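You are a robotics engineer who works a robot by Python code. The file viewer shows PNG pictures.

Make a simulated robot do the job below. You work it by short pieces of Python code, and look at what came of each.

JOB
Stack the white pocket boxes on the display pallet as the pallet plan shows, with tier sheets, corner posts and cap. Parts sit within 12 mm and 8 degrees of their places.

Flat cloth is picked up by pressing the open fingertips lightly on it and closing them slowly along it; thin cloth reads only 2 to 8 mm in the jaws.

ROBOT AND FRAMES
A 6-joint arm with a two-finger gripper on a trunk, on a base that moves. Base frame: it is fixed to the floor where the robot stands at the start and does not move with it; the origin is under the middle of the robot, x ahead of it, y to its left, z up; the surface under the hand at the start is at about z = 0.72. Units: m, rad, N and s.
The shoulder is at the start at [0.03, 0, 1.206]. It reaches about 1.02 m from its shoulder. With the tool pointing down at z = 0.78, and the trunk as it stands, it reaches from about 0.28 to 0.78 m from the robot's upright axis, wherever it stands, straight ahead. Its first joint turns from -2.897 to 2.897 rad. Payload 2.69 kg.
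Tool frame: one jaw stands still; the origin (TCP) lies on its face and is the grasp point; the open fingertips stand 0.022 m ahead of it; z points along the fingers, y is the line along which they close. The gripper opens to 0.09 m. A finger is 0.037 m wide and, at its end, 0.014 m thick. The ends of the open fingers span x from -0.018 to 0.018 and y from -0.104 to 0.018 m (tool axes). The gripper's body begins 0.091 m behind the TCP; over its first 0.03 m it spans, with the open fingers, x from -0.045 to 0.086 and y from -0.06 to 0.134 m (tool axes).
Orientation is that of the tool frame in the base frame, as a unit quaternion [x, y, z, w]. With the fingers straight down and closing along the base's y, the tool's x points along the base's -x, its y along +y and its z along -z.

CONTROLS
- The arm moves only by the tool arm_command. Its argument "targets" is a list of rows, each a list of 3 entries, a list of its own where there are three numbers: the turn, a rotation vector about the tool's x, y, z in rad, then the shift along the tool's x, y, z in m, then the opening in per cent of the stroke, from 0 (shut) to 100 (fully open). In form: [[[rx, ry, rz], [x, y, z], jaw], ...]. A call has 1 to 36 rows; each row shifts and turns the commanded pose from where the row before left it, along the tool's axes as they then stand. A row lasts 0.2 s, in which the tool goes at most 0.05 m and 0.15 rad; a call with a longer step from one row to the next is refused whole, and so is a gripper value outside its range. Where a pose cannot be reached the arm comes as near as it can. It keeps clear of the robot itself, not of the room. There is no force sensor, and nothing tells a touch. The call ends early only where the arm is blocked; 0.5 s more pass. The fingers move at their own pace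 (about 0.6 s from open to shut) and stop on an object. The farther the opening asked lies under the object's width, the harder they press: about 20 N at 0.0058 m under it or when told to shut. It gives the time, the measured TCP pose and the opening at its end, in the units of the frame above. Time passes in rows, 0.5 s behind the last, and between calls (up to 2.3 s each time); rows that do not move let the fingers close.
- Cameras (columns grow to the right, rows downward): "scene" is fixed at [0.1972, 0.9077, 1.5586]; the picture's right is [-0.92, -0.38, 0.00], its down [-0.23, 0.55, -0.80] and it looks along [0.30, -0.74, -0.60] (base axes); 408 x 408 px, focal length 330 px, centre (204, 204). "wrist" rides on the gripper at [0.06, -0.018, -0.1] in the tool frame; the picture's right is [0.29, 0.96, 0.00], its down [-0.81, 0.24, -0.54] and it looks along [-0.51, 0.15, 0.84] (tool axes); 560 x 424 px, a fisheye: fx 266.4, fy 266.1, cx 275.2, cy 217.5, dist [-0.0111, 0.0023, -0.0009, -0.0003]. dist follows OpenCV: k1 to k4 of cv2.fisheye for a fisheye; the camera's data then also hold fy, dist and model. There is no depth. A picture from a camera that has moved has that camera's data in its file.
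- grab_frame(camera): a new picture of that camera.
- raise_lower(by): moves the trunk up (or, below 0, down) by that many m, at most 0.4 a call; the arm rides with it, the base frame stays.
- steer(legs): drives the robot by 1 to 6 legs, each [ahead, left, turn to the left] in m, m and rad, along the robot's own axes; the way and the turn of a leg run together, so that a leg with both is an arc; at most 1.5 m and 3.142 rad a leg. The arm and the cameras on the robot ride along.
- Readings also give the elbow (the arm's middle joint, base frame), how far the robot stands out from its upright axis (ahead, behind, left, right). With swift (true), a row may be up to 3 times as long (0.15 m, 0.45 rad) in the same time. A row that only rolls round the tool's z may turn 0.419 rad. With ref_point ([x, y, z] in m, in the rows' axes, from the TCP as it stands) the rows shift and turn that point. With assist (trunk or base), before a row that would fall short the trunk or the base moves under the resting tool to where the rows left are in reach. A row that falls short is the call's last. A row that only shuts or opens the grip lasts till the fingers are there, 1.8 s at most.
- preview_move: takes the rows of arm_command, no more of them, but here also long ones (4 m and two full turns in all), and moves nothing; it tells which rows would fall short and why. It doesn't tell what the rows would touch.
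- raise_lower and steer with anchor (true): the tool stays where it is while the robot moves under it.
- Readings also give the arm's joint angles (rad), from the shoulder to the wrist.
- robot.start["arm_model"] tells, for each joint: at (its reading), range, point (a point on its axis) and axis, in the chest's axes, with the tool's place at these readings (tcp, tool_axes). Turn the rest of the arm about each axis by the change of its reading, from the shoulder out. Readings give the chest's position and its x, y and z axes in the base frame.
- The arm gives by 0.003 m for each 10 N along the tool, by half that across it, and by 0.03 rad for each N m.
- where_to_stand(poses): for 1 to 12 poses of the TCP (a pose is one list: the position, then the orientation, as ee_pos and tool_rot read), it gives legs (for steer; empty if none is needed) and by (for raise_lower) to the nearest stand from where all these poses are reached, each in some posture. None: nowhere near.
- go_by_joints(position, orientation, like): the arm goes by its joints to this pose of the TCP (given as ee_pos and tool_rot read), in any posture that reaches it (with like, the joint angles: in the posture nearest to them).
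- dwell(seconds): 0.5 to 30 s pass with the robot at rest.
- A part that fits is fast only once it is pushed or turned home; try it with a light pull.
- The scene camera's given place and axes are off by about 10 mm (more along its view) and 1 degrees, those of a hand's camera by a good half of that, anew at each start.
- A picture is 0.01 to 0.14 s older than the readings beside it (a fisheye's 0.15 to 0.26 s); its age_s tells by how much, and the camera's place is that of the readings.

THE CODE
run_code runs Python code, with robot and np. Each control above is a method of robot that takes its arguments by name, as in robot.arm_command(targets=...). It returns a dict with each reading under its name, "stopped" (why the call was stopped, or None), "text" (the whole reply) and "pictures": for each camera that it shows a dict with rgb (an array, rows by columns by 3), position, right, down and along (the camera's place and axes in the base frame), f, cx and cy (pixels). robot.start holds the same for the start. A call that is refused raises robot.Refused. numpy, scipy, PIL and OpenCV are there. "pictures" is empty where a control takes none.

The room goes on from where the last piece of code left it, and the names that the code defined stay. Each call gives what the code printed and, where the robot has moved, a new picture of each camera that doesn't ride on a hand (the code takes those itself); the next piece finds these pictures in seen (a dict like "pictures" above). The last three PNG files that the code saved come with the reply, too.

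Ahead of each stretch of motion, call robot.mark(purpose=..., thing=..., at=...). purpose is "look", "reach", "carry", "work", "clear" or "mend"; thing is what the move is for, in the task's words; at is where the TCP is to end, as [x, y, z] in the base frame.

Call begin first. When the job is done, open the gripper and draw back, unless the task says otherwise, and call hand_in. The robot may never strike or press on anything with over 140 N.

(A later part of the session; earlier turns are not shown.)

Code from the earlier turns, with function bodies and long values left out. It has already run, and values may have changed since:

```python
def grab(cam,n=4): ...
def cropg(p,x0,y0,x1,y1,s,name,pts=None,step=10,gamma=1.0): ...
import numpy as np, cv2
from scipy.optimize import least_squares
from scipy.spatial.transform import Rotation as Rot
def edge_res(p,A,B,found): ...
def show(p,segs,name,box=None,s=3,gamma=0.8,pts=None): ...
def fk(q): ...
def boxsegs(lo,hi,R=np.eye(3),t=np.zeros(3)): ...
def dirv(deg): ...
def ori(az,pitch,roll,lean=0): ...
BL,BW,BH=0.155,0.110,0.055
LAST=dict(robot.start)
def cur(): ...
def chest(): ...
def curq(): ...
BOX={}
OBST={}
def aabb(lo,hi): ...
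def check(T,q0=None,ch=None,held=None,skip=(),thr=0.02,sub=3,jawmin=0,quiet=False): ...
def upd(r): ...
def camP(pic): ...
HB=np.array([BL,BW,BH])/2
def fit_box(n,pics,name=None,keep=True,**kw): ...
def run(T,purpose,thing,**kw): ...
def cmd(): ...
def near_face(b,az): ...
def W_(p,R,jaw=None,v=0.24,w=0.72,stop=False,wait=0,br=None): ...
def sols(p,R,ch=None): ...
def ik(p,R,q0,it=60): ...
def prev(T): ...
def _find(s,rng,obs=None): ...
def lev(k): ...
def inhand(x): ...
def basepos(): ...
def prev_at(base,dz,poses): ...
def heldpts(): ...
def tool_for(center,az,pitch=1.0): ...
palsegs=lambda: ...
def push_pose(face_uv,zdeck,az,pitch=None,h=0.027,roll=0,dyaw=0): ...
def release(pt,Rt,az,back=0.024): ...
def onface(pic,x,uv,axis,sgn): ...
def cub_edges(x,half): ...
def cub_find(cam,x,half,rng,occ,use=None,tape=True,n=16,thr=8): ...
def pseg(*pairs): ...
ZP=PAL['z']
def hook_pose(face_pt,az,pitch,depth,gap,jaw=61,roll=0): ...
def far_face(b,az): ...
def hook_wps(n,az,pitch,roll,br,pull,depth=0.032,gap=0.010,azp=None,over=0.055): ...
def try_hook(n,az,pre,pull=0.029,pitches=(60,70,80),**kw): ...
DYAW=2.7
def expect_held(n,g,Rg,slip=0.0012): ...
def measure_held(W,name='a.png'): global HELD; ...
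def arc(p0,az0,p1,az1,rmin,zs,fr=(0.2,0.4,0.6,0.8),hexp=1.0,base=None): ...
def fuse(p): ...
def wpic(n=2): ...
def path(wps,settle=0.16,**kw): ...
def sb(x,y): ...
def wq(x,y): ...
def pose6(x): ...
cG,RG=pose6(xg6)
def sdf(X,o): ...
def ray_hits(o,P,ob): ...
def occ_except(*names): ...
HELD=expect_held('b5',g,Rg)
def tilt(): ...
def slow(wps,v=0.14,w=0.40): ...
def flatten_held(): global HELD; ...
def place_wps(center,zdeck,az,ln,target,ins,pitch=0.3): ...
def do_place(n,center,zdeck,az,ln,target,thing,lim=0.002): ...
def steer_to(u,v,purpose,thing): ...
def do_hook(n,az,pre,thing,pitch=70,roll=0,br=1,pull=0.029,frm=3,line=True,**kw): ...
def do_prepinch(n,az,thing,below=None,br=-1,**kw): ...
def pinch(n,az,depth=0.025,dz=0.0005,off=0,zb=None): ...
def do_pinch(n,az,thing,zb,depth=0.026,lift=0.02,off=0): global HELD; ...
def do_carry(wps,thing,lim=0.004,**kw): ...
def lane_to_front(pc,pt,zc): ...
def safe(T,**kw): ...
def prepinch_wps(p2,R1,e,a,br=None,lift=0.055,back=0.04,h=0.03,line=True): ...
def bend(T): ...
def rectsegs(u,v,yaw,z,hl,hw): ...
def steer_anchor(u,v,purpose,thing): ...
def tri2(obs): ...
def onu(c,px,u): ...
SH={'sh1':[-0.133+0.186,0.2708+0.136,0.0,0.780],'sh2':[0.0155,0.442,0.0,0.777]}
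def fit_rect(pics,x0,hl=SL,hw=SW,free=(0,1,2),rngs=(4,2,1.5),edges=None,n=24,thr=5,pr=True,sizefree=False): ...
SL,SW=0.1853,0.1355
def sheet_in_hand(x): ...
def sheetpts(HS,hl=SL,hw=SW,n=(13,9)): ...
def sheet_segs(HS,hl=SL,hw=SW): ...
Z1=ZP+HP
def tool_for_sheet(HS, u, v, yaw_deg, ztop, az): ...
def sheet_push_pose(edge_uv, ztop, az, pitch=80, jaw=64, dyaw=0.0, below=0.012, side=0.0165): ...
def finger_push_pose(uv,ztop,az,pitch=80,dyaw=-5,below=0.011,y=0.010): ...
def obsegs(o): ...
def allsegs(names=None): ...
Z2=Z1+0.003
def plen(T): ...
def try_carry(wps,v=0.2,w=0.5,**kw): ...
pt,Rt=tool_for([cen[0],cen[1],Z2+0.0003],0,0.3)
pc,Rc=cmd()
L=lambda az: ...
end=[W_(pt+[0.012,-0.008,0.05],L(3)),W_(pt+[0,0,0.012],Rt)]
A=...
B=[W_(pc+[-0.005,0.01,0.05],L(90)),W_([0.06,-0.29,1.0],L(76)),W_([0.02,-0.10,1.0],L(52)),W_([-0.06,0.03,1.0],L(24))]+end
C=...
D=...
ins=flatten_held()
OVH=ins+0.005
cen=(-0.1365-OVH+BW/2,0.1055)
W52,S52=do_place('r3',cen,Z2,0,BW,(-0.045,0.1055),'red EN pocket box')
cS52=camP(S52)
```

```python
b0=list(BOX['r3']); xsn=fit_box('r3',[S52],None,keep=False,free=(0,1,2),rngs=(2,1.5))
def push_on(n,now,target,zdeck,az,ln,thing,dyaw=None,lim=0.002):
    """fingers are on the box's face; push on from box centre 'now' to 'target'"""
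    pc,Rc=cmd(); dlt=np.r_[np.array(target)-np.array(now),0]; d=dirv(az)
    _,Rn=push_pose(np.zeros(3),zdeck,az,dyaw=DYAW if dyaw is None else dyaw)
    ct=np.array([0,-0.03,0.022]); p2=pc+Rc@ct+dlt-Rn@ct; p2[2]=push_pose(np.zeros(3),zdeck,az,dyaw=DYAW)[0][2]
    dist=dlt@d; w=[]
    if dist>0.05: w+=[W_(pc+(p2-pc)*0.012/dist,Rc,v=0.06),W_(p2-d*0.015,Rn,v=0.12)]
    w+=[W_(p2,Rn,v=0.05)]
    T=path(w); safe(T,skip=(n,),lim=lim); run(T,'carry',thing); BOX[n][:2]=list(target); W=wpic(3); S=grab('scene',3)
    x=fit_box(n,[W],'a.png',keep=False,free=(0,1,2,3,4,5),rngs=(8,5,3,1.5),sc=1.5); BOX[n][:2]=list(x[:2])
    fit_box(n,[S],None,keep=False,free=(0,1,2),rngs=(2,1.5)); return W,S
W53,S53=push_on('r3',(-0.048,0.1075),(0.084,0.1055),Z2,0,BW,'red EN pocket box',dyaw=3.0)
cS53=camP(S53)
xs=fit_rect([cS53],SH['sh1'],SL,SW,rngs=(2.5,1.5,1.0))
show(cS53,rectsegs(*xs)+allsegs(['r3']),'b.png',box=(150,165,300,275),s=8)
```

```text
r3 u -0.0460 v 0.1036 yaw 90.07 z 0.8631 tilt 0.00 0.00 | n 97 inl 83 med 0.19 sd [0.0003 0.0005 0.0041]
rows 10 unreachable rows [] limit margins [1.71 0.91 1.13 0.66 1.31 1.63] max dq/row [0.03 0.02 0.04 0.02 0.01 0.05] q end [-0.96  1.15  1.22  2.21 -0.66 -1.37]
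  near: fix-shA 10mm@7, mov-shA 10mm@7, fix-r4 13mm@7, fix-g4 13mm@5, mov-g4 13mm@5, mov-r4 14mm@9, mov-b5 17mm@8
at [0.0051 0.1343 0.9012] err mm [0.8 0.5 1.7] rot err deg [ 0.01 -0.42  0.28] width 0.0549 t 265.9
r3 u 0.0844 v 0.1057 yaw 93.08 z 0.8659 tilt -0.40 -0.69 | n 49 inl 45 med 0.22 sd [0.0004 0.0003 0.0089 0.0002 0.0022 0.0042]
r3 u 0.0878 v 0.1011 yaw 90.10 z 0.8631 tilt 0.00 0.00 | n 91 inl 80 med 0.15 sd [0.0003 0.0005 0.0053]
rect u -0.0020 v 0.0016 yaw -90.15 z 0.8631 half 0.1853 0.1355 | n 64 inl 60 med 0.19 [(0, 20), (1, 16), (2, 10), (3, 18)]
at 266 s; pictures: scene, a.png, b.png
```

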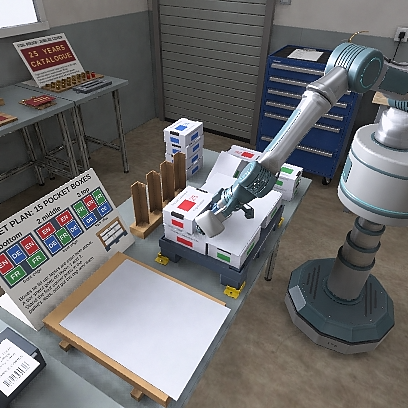

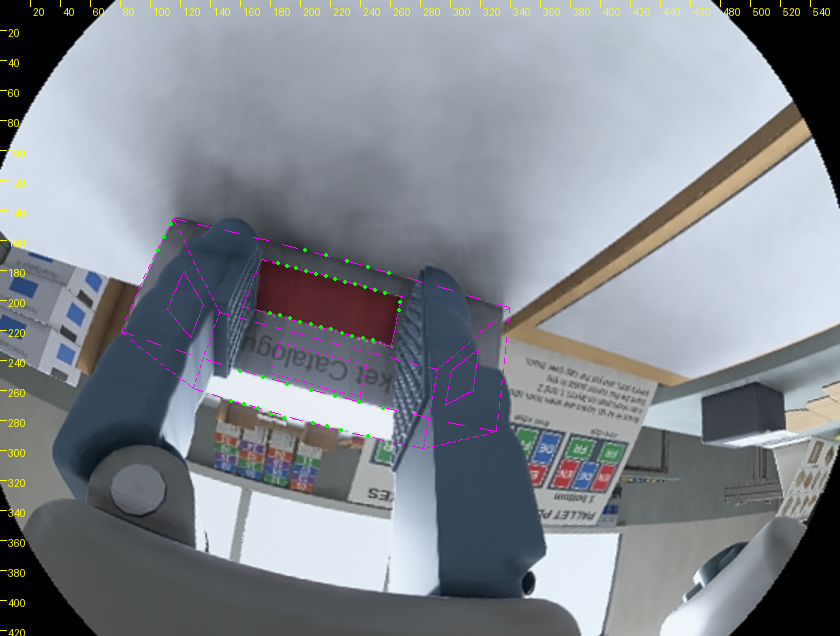

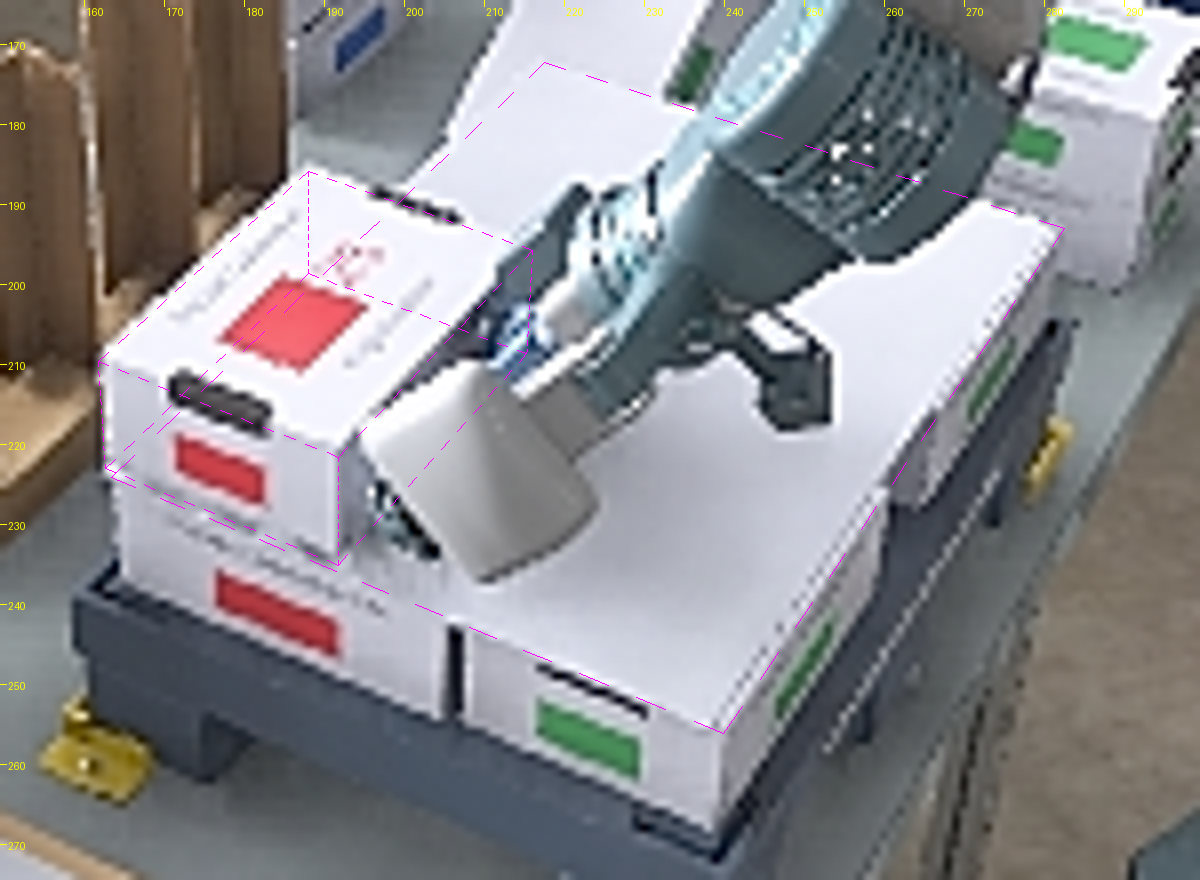

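```python
BOX['r3']=[0.086,0.104,np.pi/2,Z2+0.0015]
print(BOX['r2'],BOX['r1'])
def drag_pose(pt_,az,pitch):
    R=ori(az,pitch,90); return np.array(pt_)-R@np.array([0,0,0.022]),R
e,a,ln=near_face(BOX['r2'],90); print(e,a)
ztop=0.8335
p1,Rd=drag_pose([0.134,e[1]+0.080,ztop],90,66)
print(p1,[np.round(q,2).tolist() for q in sols(p1,Rd)])
pc,Rc=cmd(); d=dirv(0)
pre=[W_(pc-d*0.012+[0,0,0.012],Rc,v=0.1),W_(pc+[-0.02,-0.04,0.075],ori(12,52,8)),W_([0.07,-0.17,0.985],ori(50,52,45),85)]
wps=pre+[W_(p1+[0,-0.003,0.06],Rd,100),W_(p1+[0,0,0.008],Rd,v=0.12)]
T=path(wps); check(T,frm=2); print(prev(T),bend(T))
```

```text
[np.float64(0.13382462744922954), np.float64(-0.4338327184598181), np.float64(0.001486771364576478), 0.7775] [np.float64(0.1340313212806316), np.float64(-0.4392119846102953), np.float64(0.001486771364576478), 0.721]
[ 0.1339 -0.4888  0.8325] 90.08518572429114
[ 0.134  -0.4178  0.8536] [[0.2, 1.02, 1.64, 0.74, 0.65, -0.7], [0.2, 1.02, 1.64, -2.4, -0.65, 2.44]]
rows 19 unreachable rows [] limit margins [1.89 0.92 0.48 0.42 1.32 0.52] max dq/row [0.13 0.12 0.17 0.77 0.12 0.68] q end [ 0.2   1.01  1.65 -2.41 -0.66  2.45]
  near: fix-r2 9mm@18, mov-r3 10mm@2, mov-r2 10mm@18, fix-r3 15mm@2
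every row is in reach 0.3617638569947633
at 266 s; pictures: scene
```

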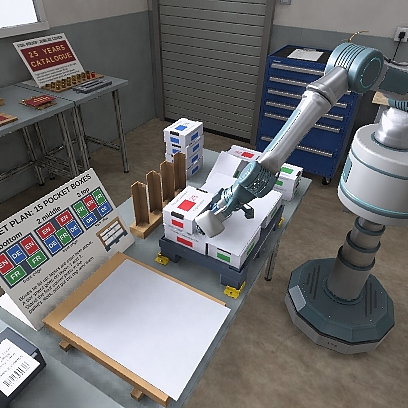

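```python
pre=[W_(pc-d*0.012+[0,0,0.012],Rc,v=0.1),W_(pc+[-0.01,-0.04,0.07],ori(10,42,8)),W_([0.08,-0.16,0.975],ori(48,36,42),85),W_([0.125,-0.36,0.945],ori(80,50,78),100)]
wps=pre+[W_(p1+[0,0,0.04],Rd,100),W_(p1+[0,0,0.008],Rd,v=0.12)]
T=path(wps); safe(T,frm=2)
r=run(T,'reach','red EN pocket box')
W54=wpic(3); c54=camP(W54); S54=grab('scene',4); cS54=camP(S54)
x=fit_box('r2',[W54],'a.png',keep=False,free=(0,1,2,3),rngs=(10,5,3,1.5),sc=1.5)
xs=fit_rect([cS54],[0.006,0.001,np.radians(-90.3),Z2],SL,SW,rngs=(1.2,1.0))
fit_box('r3',[S54],None,keep=False,free=(0,1,2),rngs=(2,1.5))
show(cS54,rectsegs(*xs)+allsegs(['r3']),'b.png',box=(150,165,300,275),s=8)
```

```text
rows 19 unreachable rows [] limit margins [1.88 0.92 0.4  0.44 1.27 0.54] max dq/row [0.15 0.09 0.18 0.45 0.08 0.38] q end [ 0.2   1.01  1.65 -2.41 -0.66  2.45]
  near: mov-r3 6mm@2, fix-r2 9mm@18, mov-r2 10mm@17, fix-r3 11mm@2, mov-lean 16mm@11
at [ 0.1385 -0.418   0.8604] err mm [ 4.5 -0.2 -1.2] rot err deg [ 0.18 -0.06  0.2 ] width 0.0872 t 269.9
r2 u 0.1345 v -0.4354 yaw -0.41 z 0.7709 tilt 0.00 0.00 | n 39 inl 38 med 0.22 sd [0.0001 0.0001 0.0014 0.0001]
rect u 0.0046 v 0.0013 yaw -90.53 z 0.8631 half 0.1853 0.1355 | n 63 inl 62 med 0.21 [(0, 4), (1, 24), (2, 15), (3, 20)]
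r3 u 0.0866 v 0.1028 yaw 90.01 z 0.8646 tilt 0.00 0.00 | n 99 inl 87 med 0.12 sd [0.0003 0.0004 0.0045]
at 270 s; pictures: scene, a.png, b.png
```

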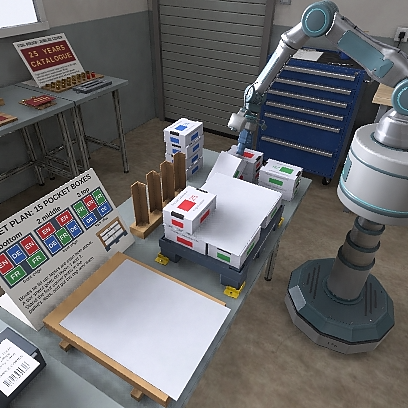

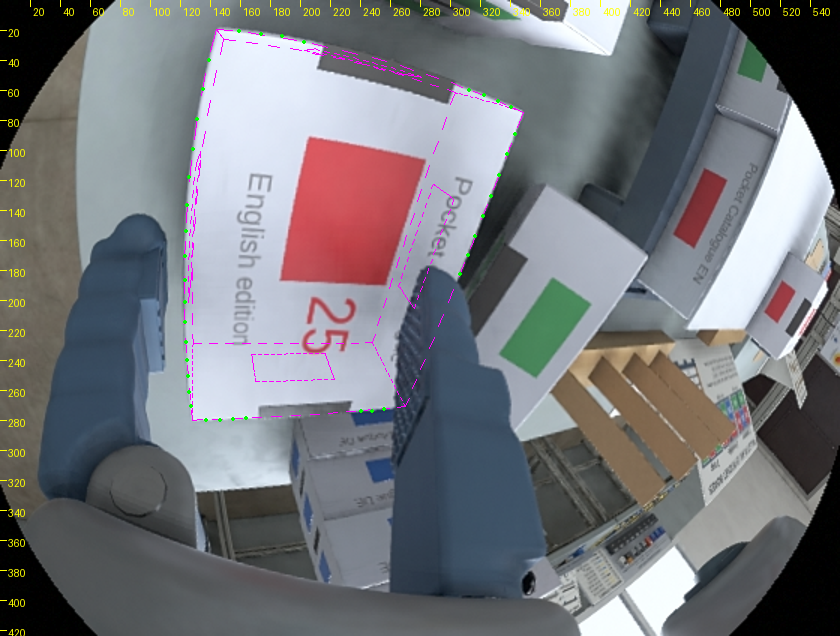

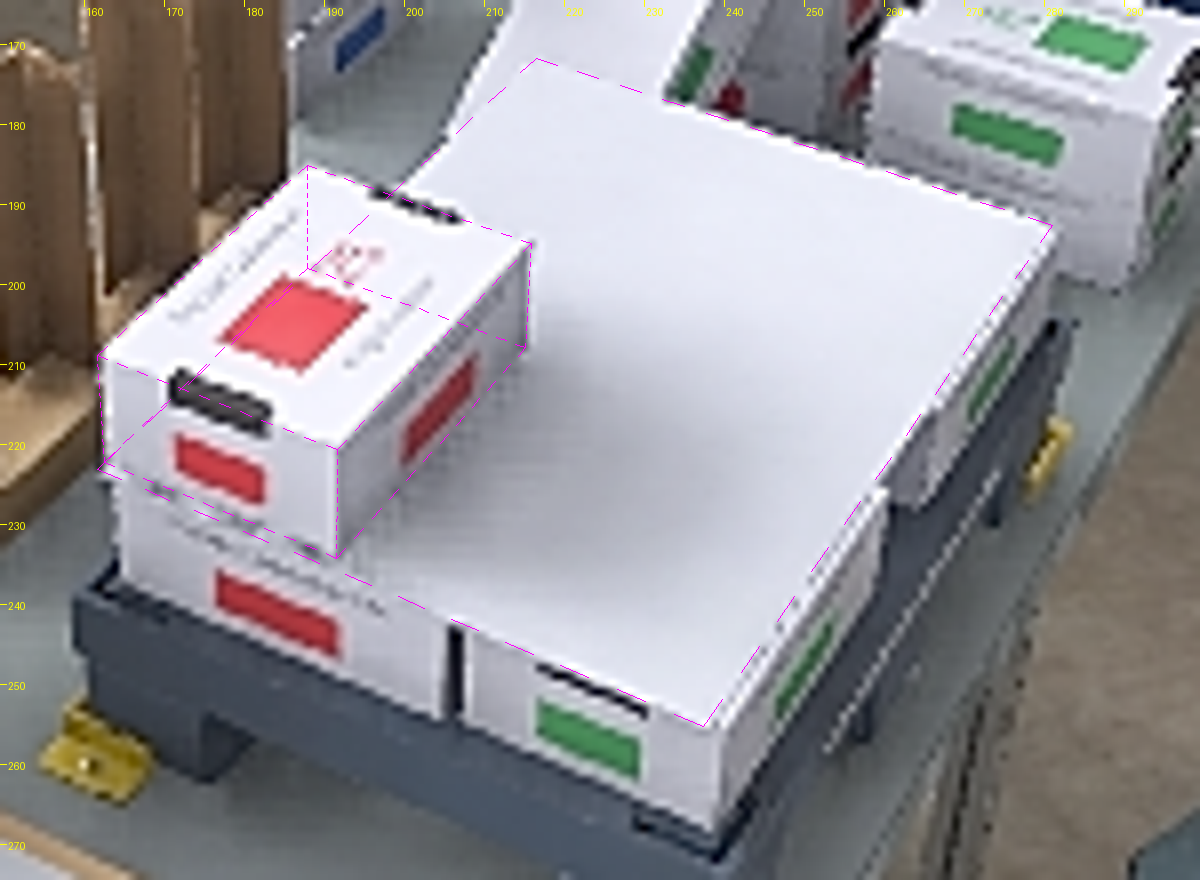

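```python
BOX['r3']=[0.0862,0.1035,np.pi/2,Z2+0.0015]; SH['sh1']=list(xs[:4])
W55=wpic(3); c55=camP(W55); print(cur()[0],c55['position'],c54['position'])
x=fit_box('r2',[W55],'a.png',keep=False,free=(0,1,2,3),rngs=(10,5,3,1.5),sc=1.5)
x=fit_box('r2',[S54],None,keep=False,free=(0,1,2),rngs=(2,1.5))
show(c55,allsegs(['r2','g2','r5','r3'])+palsegs()+boxsegs(-HB,HB,RG,cG),'b.png',s=2)
print(np.abs(W55['rgb'].astype(float)-W54['rgb']).mean())
```

```text
[ 0.138  -0.4186  0.8592] [ 0.0658 -0.4805  0.95  ] [ 0.0659 -0.4803  0.9504]
r2 u 0.1343 v -0.4356 yaw -0.42 z 0.7705 tilt 0.00 0.00 | n 39 inl 38 med 0.17 sd [0.0001 0.0001 0.0014 0.0001]
r2 u 0.1336 v -0.4358 yaw -0.50 z 0.7775 tilt 0.00 0.00 | n 58 inl 52 med 0.17 sd [0.0005 0.001  0.0101]
8.474239106019766
at 270 s; pictures: a.png, b.png
```

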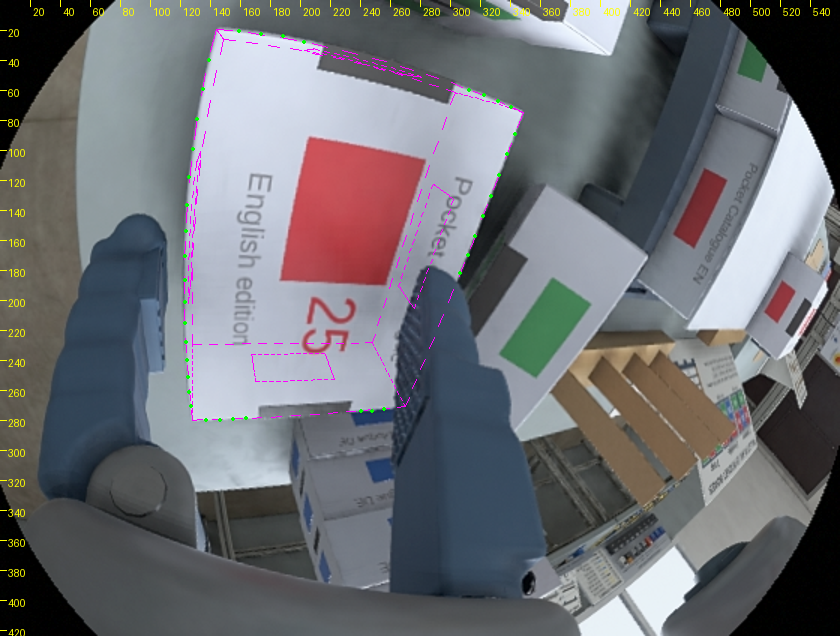

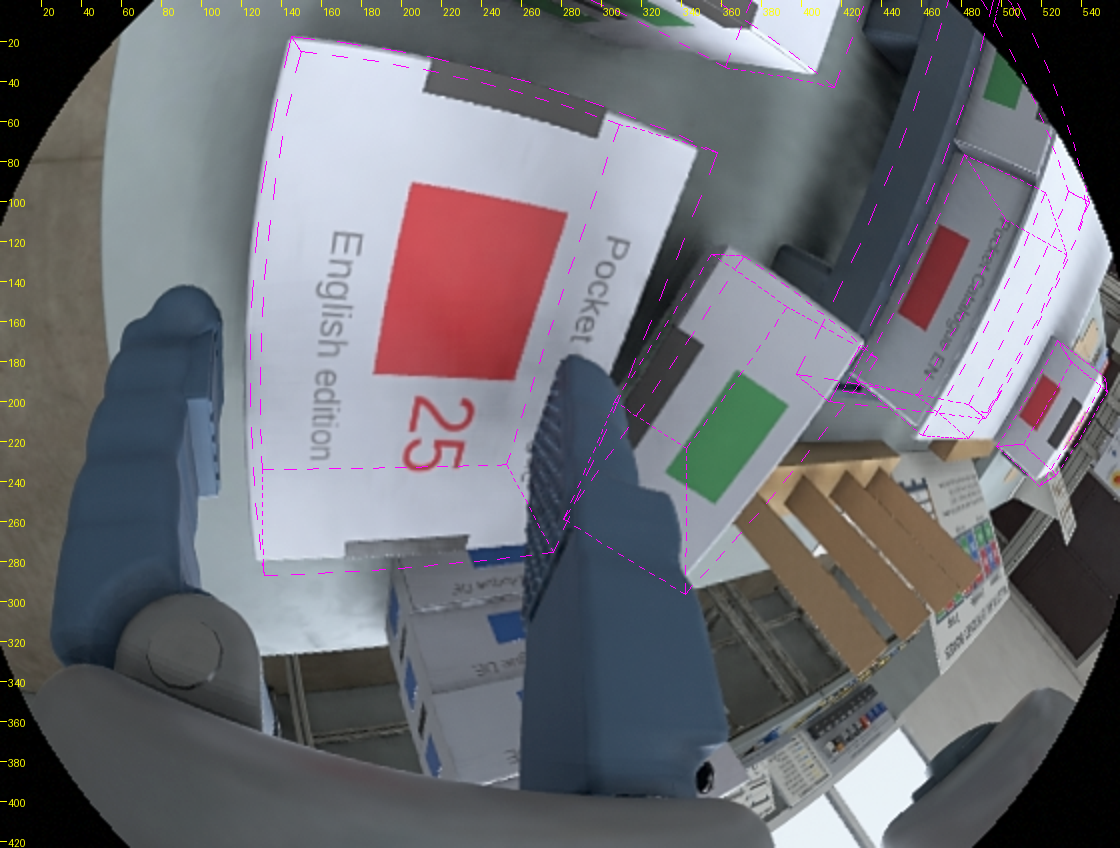

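```python
def cam_adj(c,y):
    q=dict(c); Rr=Rot.from_rotvec(y[3:6]).as_matrix(); q['position']=c['position']+y[:3]
    for a in ('right','down','along'): q[a]=Rr@c[a]
    return q
DECK=([0,0,0,ZP-0.035],np.array([0.15,0.2,0.0175]))
def fit_cam(pic,names,rngs=(10,6,3,1.5),deck=True,name=None,sig=(.005,.005,.005,.01,.01,.01),extra=()):
    c0=camP(pic); y=np.zeros(6); sig=np.array(sig)
    items=[(np.r_[BOX[n],0,0],HB,occ_except(n),True) for n in names]
    if deck: items.append((np.r_[DECK[0],0,0],DECK[1],occ_except('pallet'),False))
    items+=list(extra)
    for rng in rngs:
        c=cam_adj(c0,y); Fs=[cub_find(c,x,h,rng,oc,None,tp) for x,h,oc,tp in items]; k=max(0.5,rng/4)
        def f(y,raw=False):
            c=cam_adj(c0,y); rr=[np.concatenate([edge_res(c,A,B,F) for (A,B),F in zip(cub_edges(x,h),FF)]) for (x,h,_,_),FF in zip(items,Fs)]
            if raw: return rr
            r=np.concatenate(rr); return np.r_[np.sign(r)*np.sqrt(np.log1p((r/k)**2)),y/sig]
        so=least_squares(f,y,x_scale=0.003); y=so.x
    rr=f(y,True); sd=np.sqrt(np.diag(np.linalg.inv(so.jac.T@so.jac)))
    print('cam shift mm',(y[:3]*1000).round(1),'rot deg',np.degrees(y[3:]).round(2),'sd mm',(sd[:3]*1000).round(1),[(len(r),round(float(np.median(np.abs(r))),2)) for r in rr if len(r)])
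    c=cam_adj(c0,y)
    if name: show(c,sum([cub_edges(x,h)[:12] for x,h,_,_ in items],[]),name,s=2,pts=[g[1] for FF in Fs for F in FF for g in F])
    return c,y
BOX['r2'][:3]=[0.134,-0.4355,np.radians(-0.45)]
c,y=fit_cam(W55,['r2','r5','g3','r3','g2','b1','b2','b3'],name='a.png')
c,y=fit_cam(W55,['r5','g3','r3','g2','b1','b2','b3'])
```

```text
cam shift mm [ 0.  -0.1  6. ] rot deg [ 0.11 -0.14 -0.12] sd mm [0.2 0.1 0.2] [(36, 0.27), (53, 0.28), (19, 0.74), (52, 0.27), (22, 0.21), (44, 0.25), (14, 0.69), (8, 0.91), (22, 0.43)]
cam shift mm [-2.   4.7  1.1] rot deg [ 0.58 -0.41 -0.28] sd mm [0.5 0.3 0.4] [(56, 0.66), (18, 0.75), (52, 0.22), (25, 0.54), (14, 0.6), (33, 0.79), (16, 0.65), (20, 0.89)]
at 270 s; pictures: a.png
```

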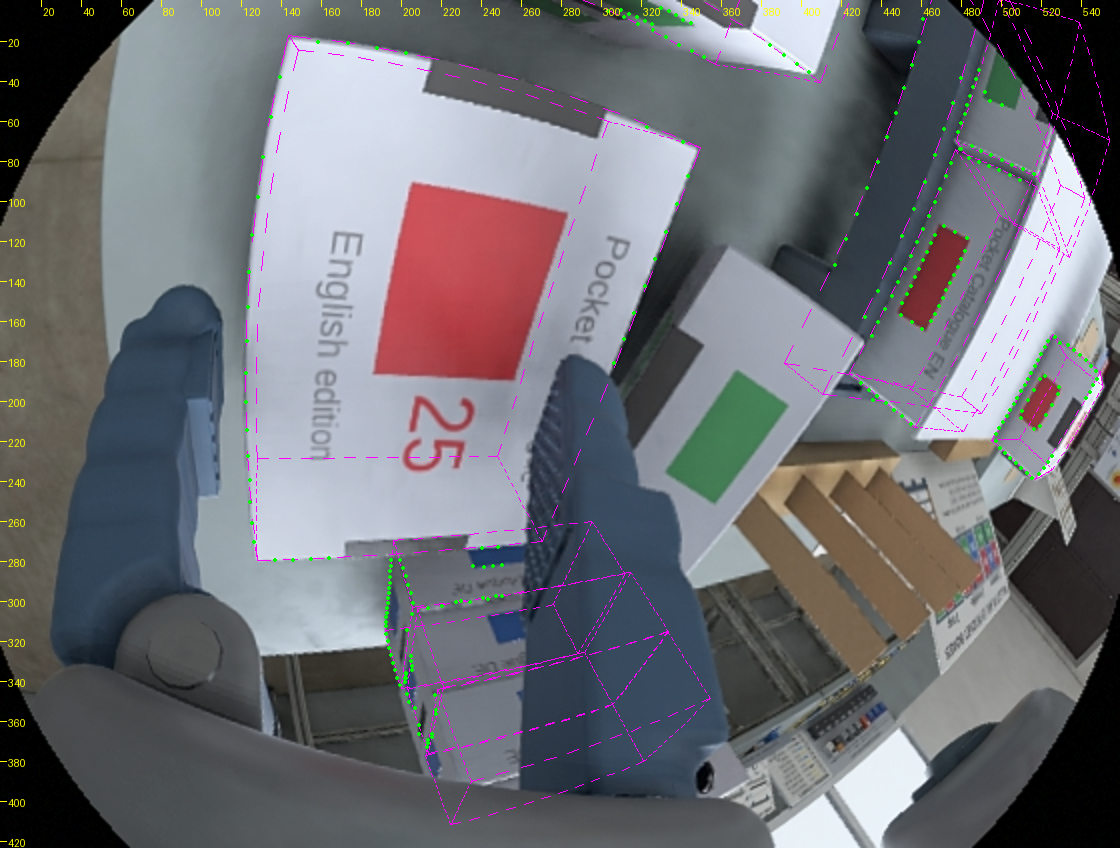

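```python
print(W55['age_s'],W54['age_s'])
r=robot.dwell(seconds=0.5); upd(r); print(r['text'])
W56=wpic(3); print(W56['age_s'],cur()[0])
c,y=fit_cam(W56,['r2','r5','g3','r3','g2','b1','b2','b3'])
x=fit_box('r2',[W56],None,keep=False,free=(0,1,2,3),rngs=(10,5,3,1.5),sc=1.5)
print(fk(curq(),chest()) if True else '')
```

```text
0.22 0.22
time: 270.4
ee_pos: [0.5418, -0.3931, 0.8608]
tool_rot: [0.058, 0.976, 0.21, 0.014]
width: 0.0872
joint angles: [0.195, 1.002, 0.0, 1.648, -2.402, -0.653, 2.442]
elbow: [0.3207, -0.4531, 1.392]
trunk travel left (down, up): [-0.275, 0.265]
robot x, y, heading: [-0.0701, -0.3886, 0.011]
stands out: [0.677, 0.27, 0.27, 0.27]
chest position: [-0.0644, -0.3844, 1.2069]
chest axes: [[0.9999, 0.0108, -0.0037], [-0.0108, 0.9999, 0.0006], [0.0038, -0.0005, 1.0]]
0.232 [ 0.138 -0.418  0.86 ]
cam shift mm [-0.4 -0.6  0.7] rot deg [ 0.01 -0.26 -0.04] sd mm [0.2 0.1 0.2] [(36, 0.28), (54, 0.3), (17, 0.81), (49, 0.27), (22, 0.21), (42, 0.3), (16, 0.66), (6, 0.24), (21, 0.4)]
r2 u 0.1344 v -0.4349 yaw -0.49 z 0.7758 tilt 0.00 0.00 | n 37 inl 33 med 0.21 sd [0.0001 0.0001 0.0015 0.0001]
Traceback (most recent call last):
  File "code139", line 7, in <module>
    print(fk(curq(),chest()) if True else '')
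          ~~^^^^^^^^^^^^^^^^
TypeError: fk() takes 1 positional argument but 2 were given
at 270 s; pictures: scene
```

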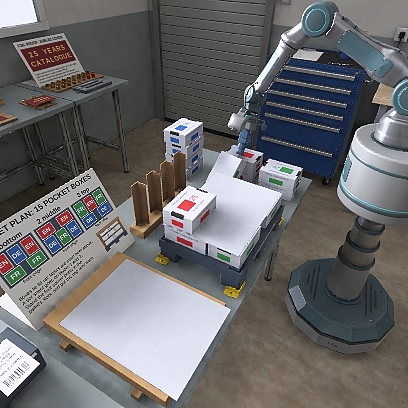

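```python
p1,Rd=drag_pose([0.1345,-0.4905+0.079,0.828],90,66); d=dirv(90)
wps=[W_(p1+[0,0,0.005],Rd,100,v=0.04),W_(p1,Rd,v=0.025,stop=True),W_(p1-d*0.036,Rd,v=0.035,stop=True)]
T=path(wps); check(T,skip=('r2',)); print(prev(T))
r=run(T,'work','red EN pocket box')
W57=wpic(3); c57=camP(W57); S57=grab('scene',4); cS57=camP(S57)
BOX['r2'][1]-=0.034
x=fit_box('r2',[W57],'a.png',keep=True,free=(0,1,2,3),rngs=(14,8,4,1.5),sc=2)
show(cS57,allsegs(['r1','r2'])+boxsegs(-HB,HB,RG,cG),'b.png',box=(190,110,290,200),s=9)
```

```text
rows 12 unreachable rows [] limit margins [2.6  1.02 0.92 0.43 1.34 0.55] max dq/row [0.01 0.01 0.   0.01 0.01 0.01] q end [ 0.26  1.04  1.63 -2.43 -0.67  2.4 ]
  near: 
every row is in reach
at [ 0.1365 -0.4533  0.8537] err mm [2.  3.2 5.6] rot err deg [ 0.87  0.03 -0.02] width 0.0872 t 273.1
r2 u 0.1349 v -0.4649 yaw 0.09 z 0.7757 tilt 0.00 0.00 | n 36 inl 36 med 0.10 sd [0.0001 0.0001 0.0013 0.0001]
at 273 s; pictures: scene, a.png, b.png
```

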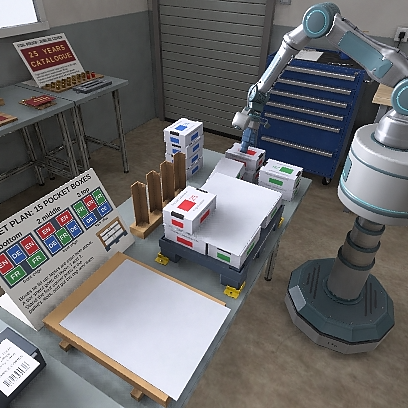

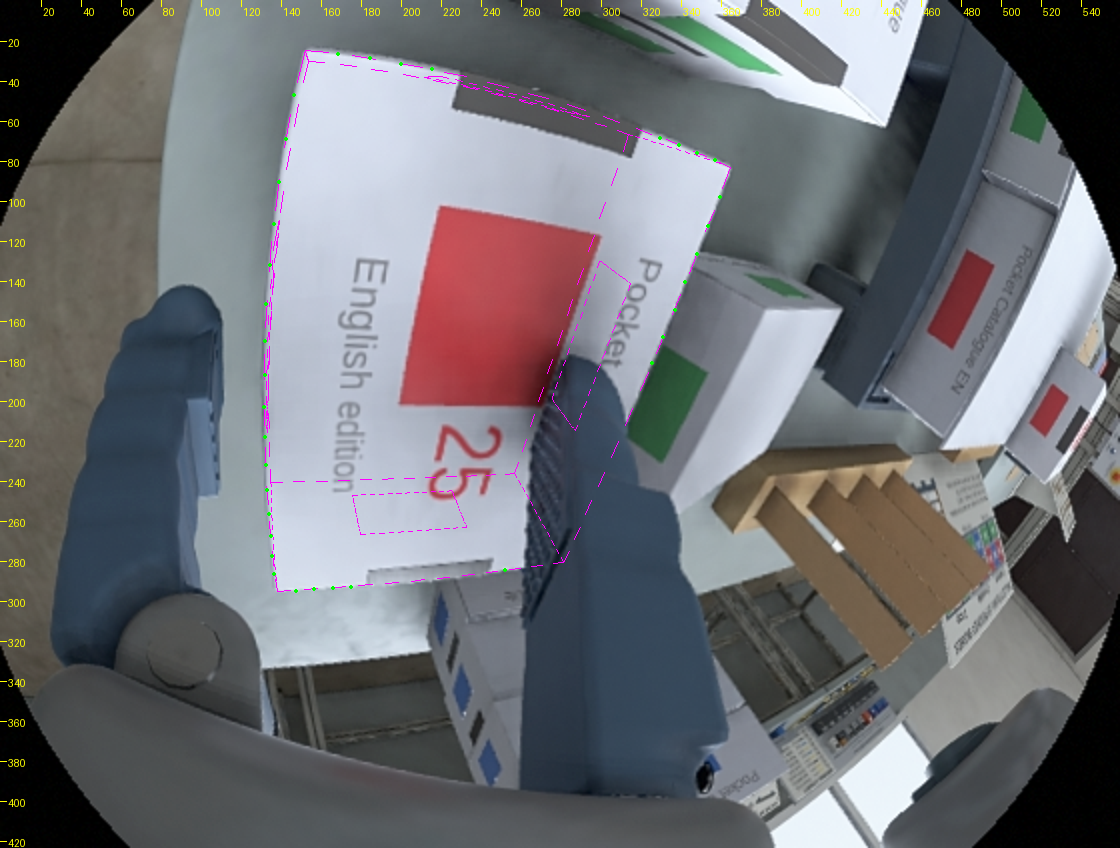

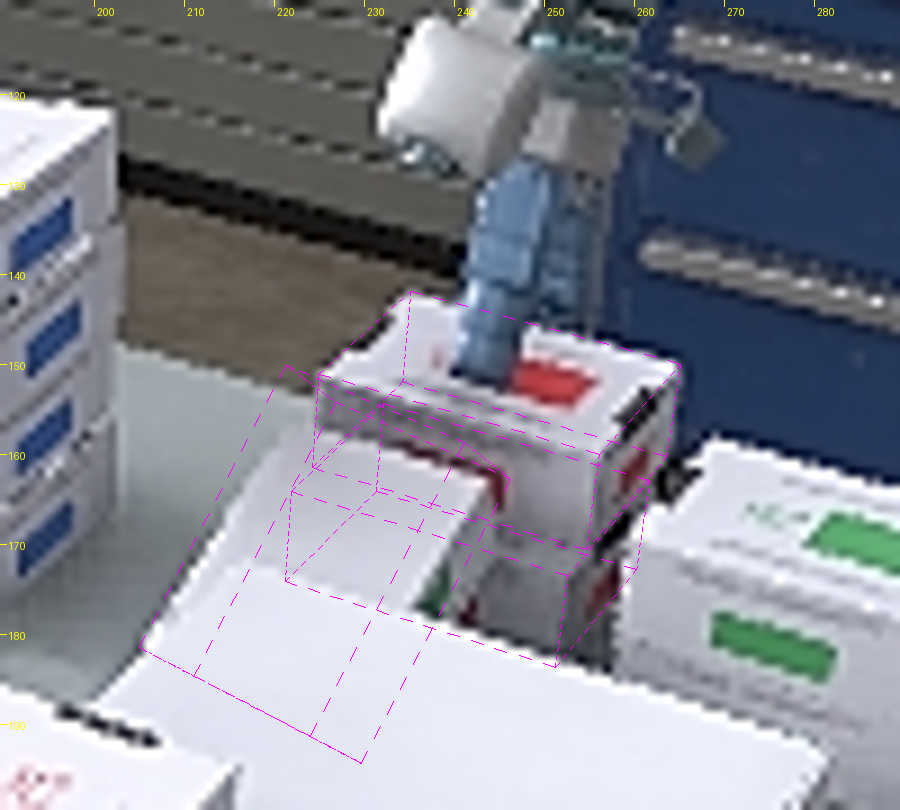

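```python
pc,Rc=cmd(); d=dirv(90)
BOX['r2'][1]-=0.005
e,a,ln=near_face(BOX['r2'],90); print(e,a)
OBST['lean']=aabb([0.08,-0.41,0.72],[0.225,-0.21,0.845])
wps=[W_(pc+[0,-0.002,-0.004],Rd,100,v=0.03),W_(pc+[0,-0.0085,-0.004],Rd,v=0.03,stop=True),W_(pc+[0,-0.0085,0.012],Rd,v=0.06),
     W_(pc+[0,-0.035,0.022],ori(90,48,90),100),W_(e-d*0.036+[0,0,0.016],ori(a,14,90),86),W_(e-d*0.03+[0,0,0.005],ori(a,0,90),80,v=0.08)]
T=path(wps); check(T,frm=4); print(prev(T),bend(T))
```

```text
[ 0.135  -0.5249  0.8325] 90.08773190572579
rows 16 unreachable rows [] limit margins [2.23 0.35 0.74 0.41 0.14 0.58] max dq/row [0.07 0.11 0.14 0.07 0.16 0.1 ] q end [ 0.63  1.71  0.78 -1.98 -1.87  2.16]
  near: fix-r2 -1mm@4, mov-r2 18mm@4
every row is in reach 1.6378735817177286
at 273 s; pictures: scene
```

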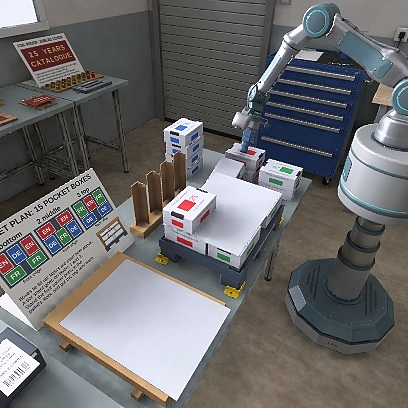

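```python
check(T,frm=6)
r=run(T,'reach','red EN pocket box')
W58=wpic(3)
x=fit_box('r2',[W58],'b.png',free=(0,1,2,3),rngs=(8,5,3,1.5))
x1=fit_box('r1',[W58],None,free=(0,1,2,3),rngs=(8,5,3,1.5))
print('overhang',(near_face(BOX['r1'],90)[0]-near_face(BOX['r2'],90)[0])@dirv(90))
```

```text
rows 16 unreachable rows [] limit margins [2.23 0.35 0.74 0.41 0.14 0.58] max dq/row [0.07 0.11 0.14 0.07 0.16 0.1 ] q end [ 0.63  1.71  0.78 -1.98 -1.87  2.16]
  near: fix-r2 9mm@15
at [ 0.1356 -0.5587  0.8316] err mm [ 0.6 -3.8 -5.9] rot err deg [ 0.18 -0.23  0.36] width 0.0717 t 276.8
r2 u 0.1321 v -0.4710 yaw 2.10 z 0.7788 tilt 0.00 0.00 | n 79 inl 65 med 0.22 sd [0.0002 0.0003 0.0035 0.0001]
r1 u 0.1324 v -0.4432 yaw -0.80 z 0.7212 tilt 0.00 0.00 | n 51 inl 47 med 0.25 sd [0.0003 0.0004 0.0046 0.0002]
overhang 0.027851603188468965
at 277 s; pictures: scene, b.png
```

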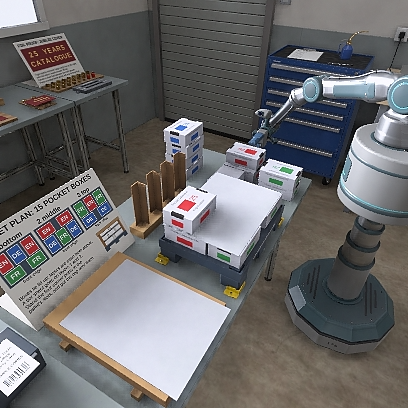

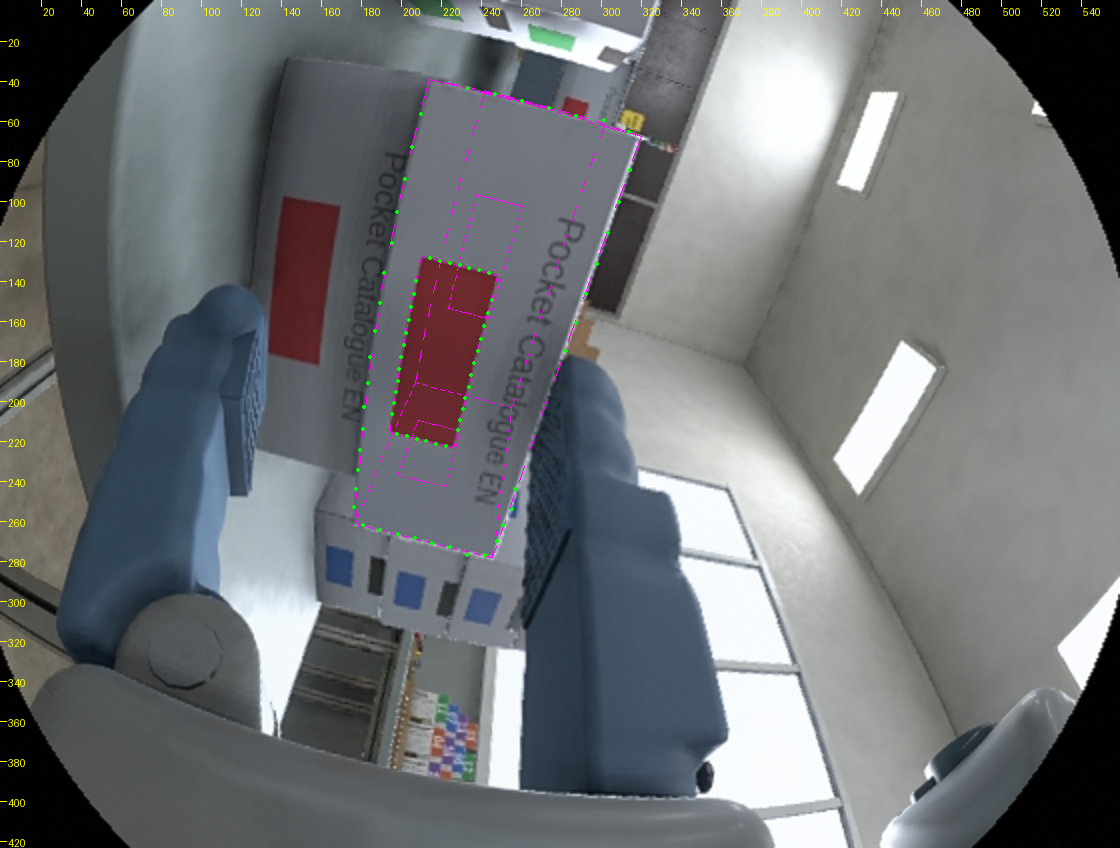

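```python
def do_pinch(n,az,thing,zb,depth=0.026,lift=0.02,off=0,away=0.0,lim=0.001):
    global HELD
    wps,g,Rg,d=pinch(n,az,depth,off=off,zb=zb); b=list(BOX[n]); BOX[n][3]=zb; HELD=expect_held(n,g,Rg,0); BOX.pop(n)
    up=[W_(g+[0,0,lift],Rg,v=0.05)] if not away else [W_(g-d*away*0.7+[0,0,0.005],Rg,v=0.04),W_(g-d*away+[0,0,lift],Rg,v=0.05)]
    T=path(wps+up)
    try: safe(T,jawmin=64,lim=lim)
    except RuntimeError: BOX[n]=b; raise
    run(T,'reach',thing)
    W=wpic(3); measure_held(W,'a.png'); print('tilt',tilt(),'width',LAST['width'])
    assert 0.054<LAST['width']<0.061 and abs(tilt()[0])<2.5; return W
W59=do_pinch('r2',90,'red EN pocket box',zb=x[3],depth=0.025,lift=0.035,away=0.008)
ins=flatten_held(); print(ins)
S59=grab('scene',4); cropg(S59,190,110,290,200,9,'b.png')
```

```text
rows 17 unreachable rows [] limit margins [2.23 0.33 0.72 0.87 0.13 0.83] max dq/row [0.02 0.03 0.04 0.01 0.01 0.02] q end [ 0.59  1.6   0.94 -1.99 -1.84  2.11]
  near: mov-r1 3mm@6, mov-table 18mm@0
at [ 0.1359 -0.5316  0.8683] err mm [ 1.6 -0.6 -1. ] rot err deg [ 0.43 -0.29  0.38] width 0.0574 t 281.0
held u 0.1326 v -0.4793 yaw 2.33 z 0.8121 tilt -0.55 0.17 | n 74 inl 67 med 0.20 sd [0.0001 0.0001 0.0015 0.0004 0.0079 0.0014]
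in hand [ 0.0006 -0.0294  0.0524] was [ 0.    -0.028  0.052]
tilt (np.float64(0.9389696771410103), np.float64(-0.42238882183673243)) width 0.0574
0.024617763270393264
at 281 s; pictures: scene, a.png, b.png
```

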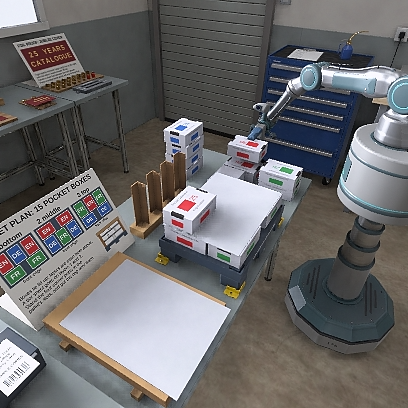

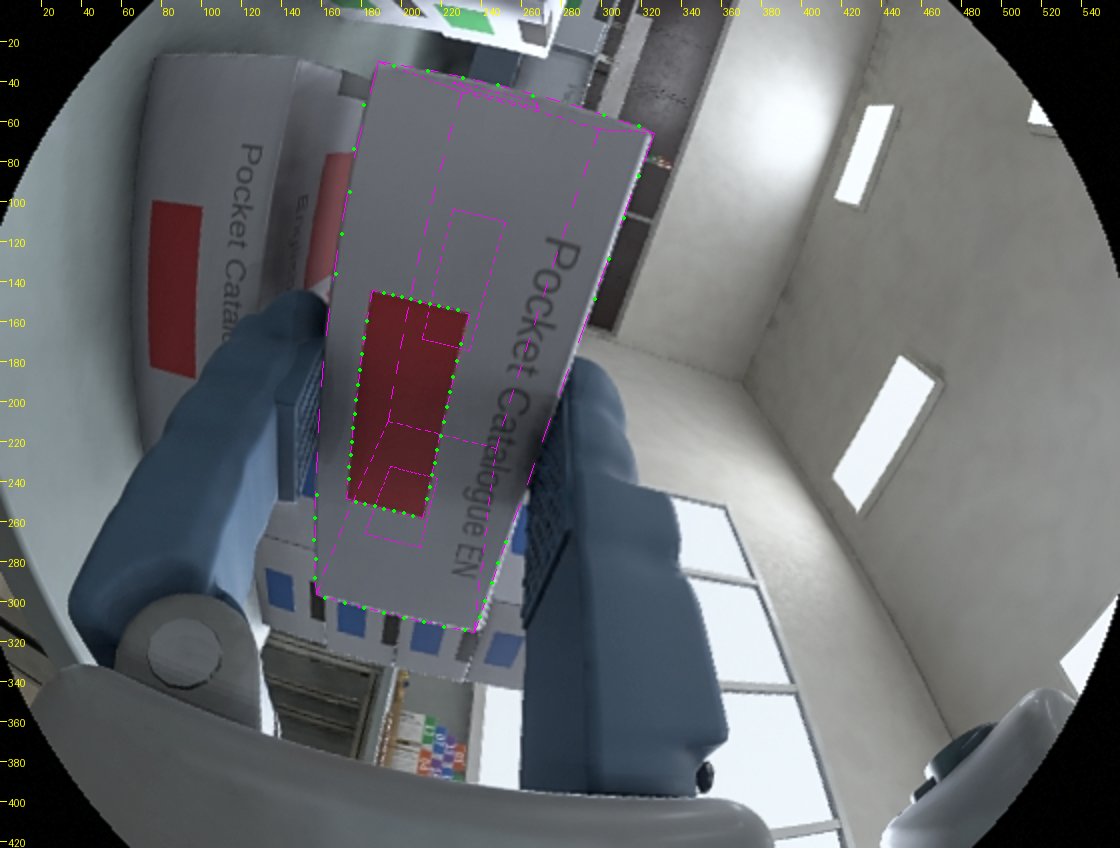

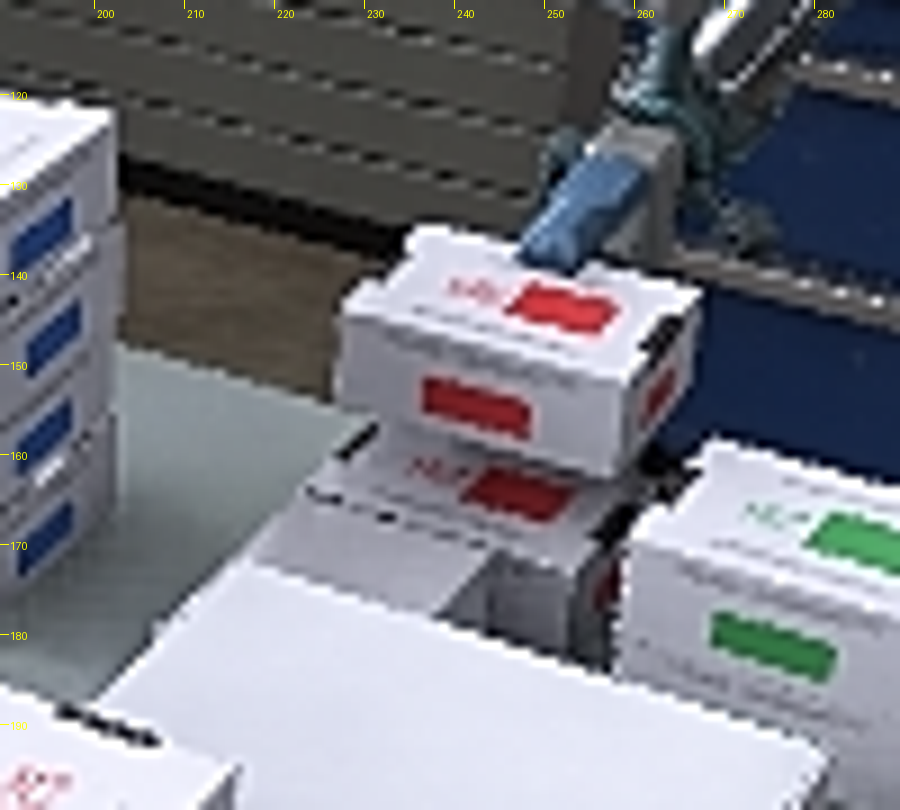

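```python
OBST['lean']=aabb([0.07,-0.40,0.72],[0.235,-0.21,0.785])
OVH=ins+0.005
cen=(-0.1365-OVH+BW/2,-0.1055)
pt,Rt=tool_for([cen[0],cen[1],Z2+0.0003],0,0.3); print(pt)
pc,Rc=cmd()
end=[W_(pt+[0.02,0,0.045],L(3)),W_(pt+[0,0,0.02],Rt),W_(pt+[0,0,0.012],Rt,v=0.04)]
A=[W_(pc+[-0.005,0.02,0.06],L(90)),W_([0.07,-0.33,0.985],L(79)),W_([0.05,-0.16,0.995],L(56)),W_([0.03,-0.095,0.99],L(33)),W_([-0.07,-0.10,0.975],L(13))]+end
try_carry(A,0.17,0.45)
B=[W_(pc+[-0.005,0.02,0.06],L(90)),W_([0.09,-0.34,0.98],L(76)),W_([0.06,-0.19,0.985],L(52)),W_([0.0,-0.125,0.98],L(28)),W_([-0.08,-0.105,0.975],L(11))]+end
try_carry(B,0.17,0.45);
```

```text
[-0.1633 -0.1062  0.9196]
rows 29 len 0.70 bad 0 margin 0.16 bend 1.72 [(('held', 'r3'), 11), (('mov', 'shA'), 10), (('mov', 'g3'), 6), (('held', 'shA'), 12), (('held', 'g3'), 15)]
rows 28 len 0.66 bad 0 margin 0.16 bend 1.81 [(('mov', 'shA'), 9), (('mov', 'g3'), 6), (('held', 'shA'), 12), (('held', 'g3'), 15)]
at 281 s; pictures: none, as the robot has not moved
```

```python
A=[W_(pc+[-0.005,0.02,0.06],L(90)),W_([0.07,-0.33,0.985],L(79)),W_([0.05,-0.165,1.002],L(56)),W_([0.028,-0.10,0.998],L(33)),W_([-0.07,-0.10,0.978],L(13))]+end
try_carry(A,0.17,0.45)
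W60=do_carry(A,'red EN pocket box',v=0.17,w=0.45)
```

```text
rows 29 len 0.70 bad 0 margin 0.16 bend 1.72 [(('held', 'r3'), 17), (('mov', 'shA'), 10), (('mov', 'g3'), 6), (('held', 'shA'), 12), (('held', 'g3'), 15)]
rows 29 unreachable rows [] limit margins [1.52 0.47 0.32 0.87 0.16 0.89] max dq/row [0.11 0.09 0.14 0.2  0.05 0.06] q end [-1.34  1.22  2.08  1.47 -1.58  1.73]
  near: mov-g3 6mm@28, mov-shA 10mm@25, held-shA 12mm@28, held-g3 15mm@28, held-r3 17mm@20
wrist bend toward the housing 1.72
at [-0.1672 -0.1054  0.9326] err mm [-3.9  0.9  1. ] rot err deg [0.55 0.08 0.24] width 0.0574 t 287.4
held u -0.1156 v -0.1041 yaw -89.68 z 0.8759 tilt -1.11 0.42 | n 63 inl 59 med 0.13 sd [0.0002 0.0001 0.0018 0.0006 0.0109 0.0013]
in hand [ 0.0006 -0.0291  0.0518] was [ 0.0006 -0.0285  0.0524]
tilt (np.float64(0.7367032419495625), np.float64(0.0995709783995354)) width 0.0574
at 287 s; pictures: scene, b.png
```

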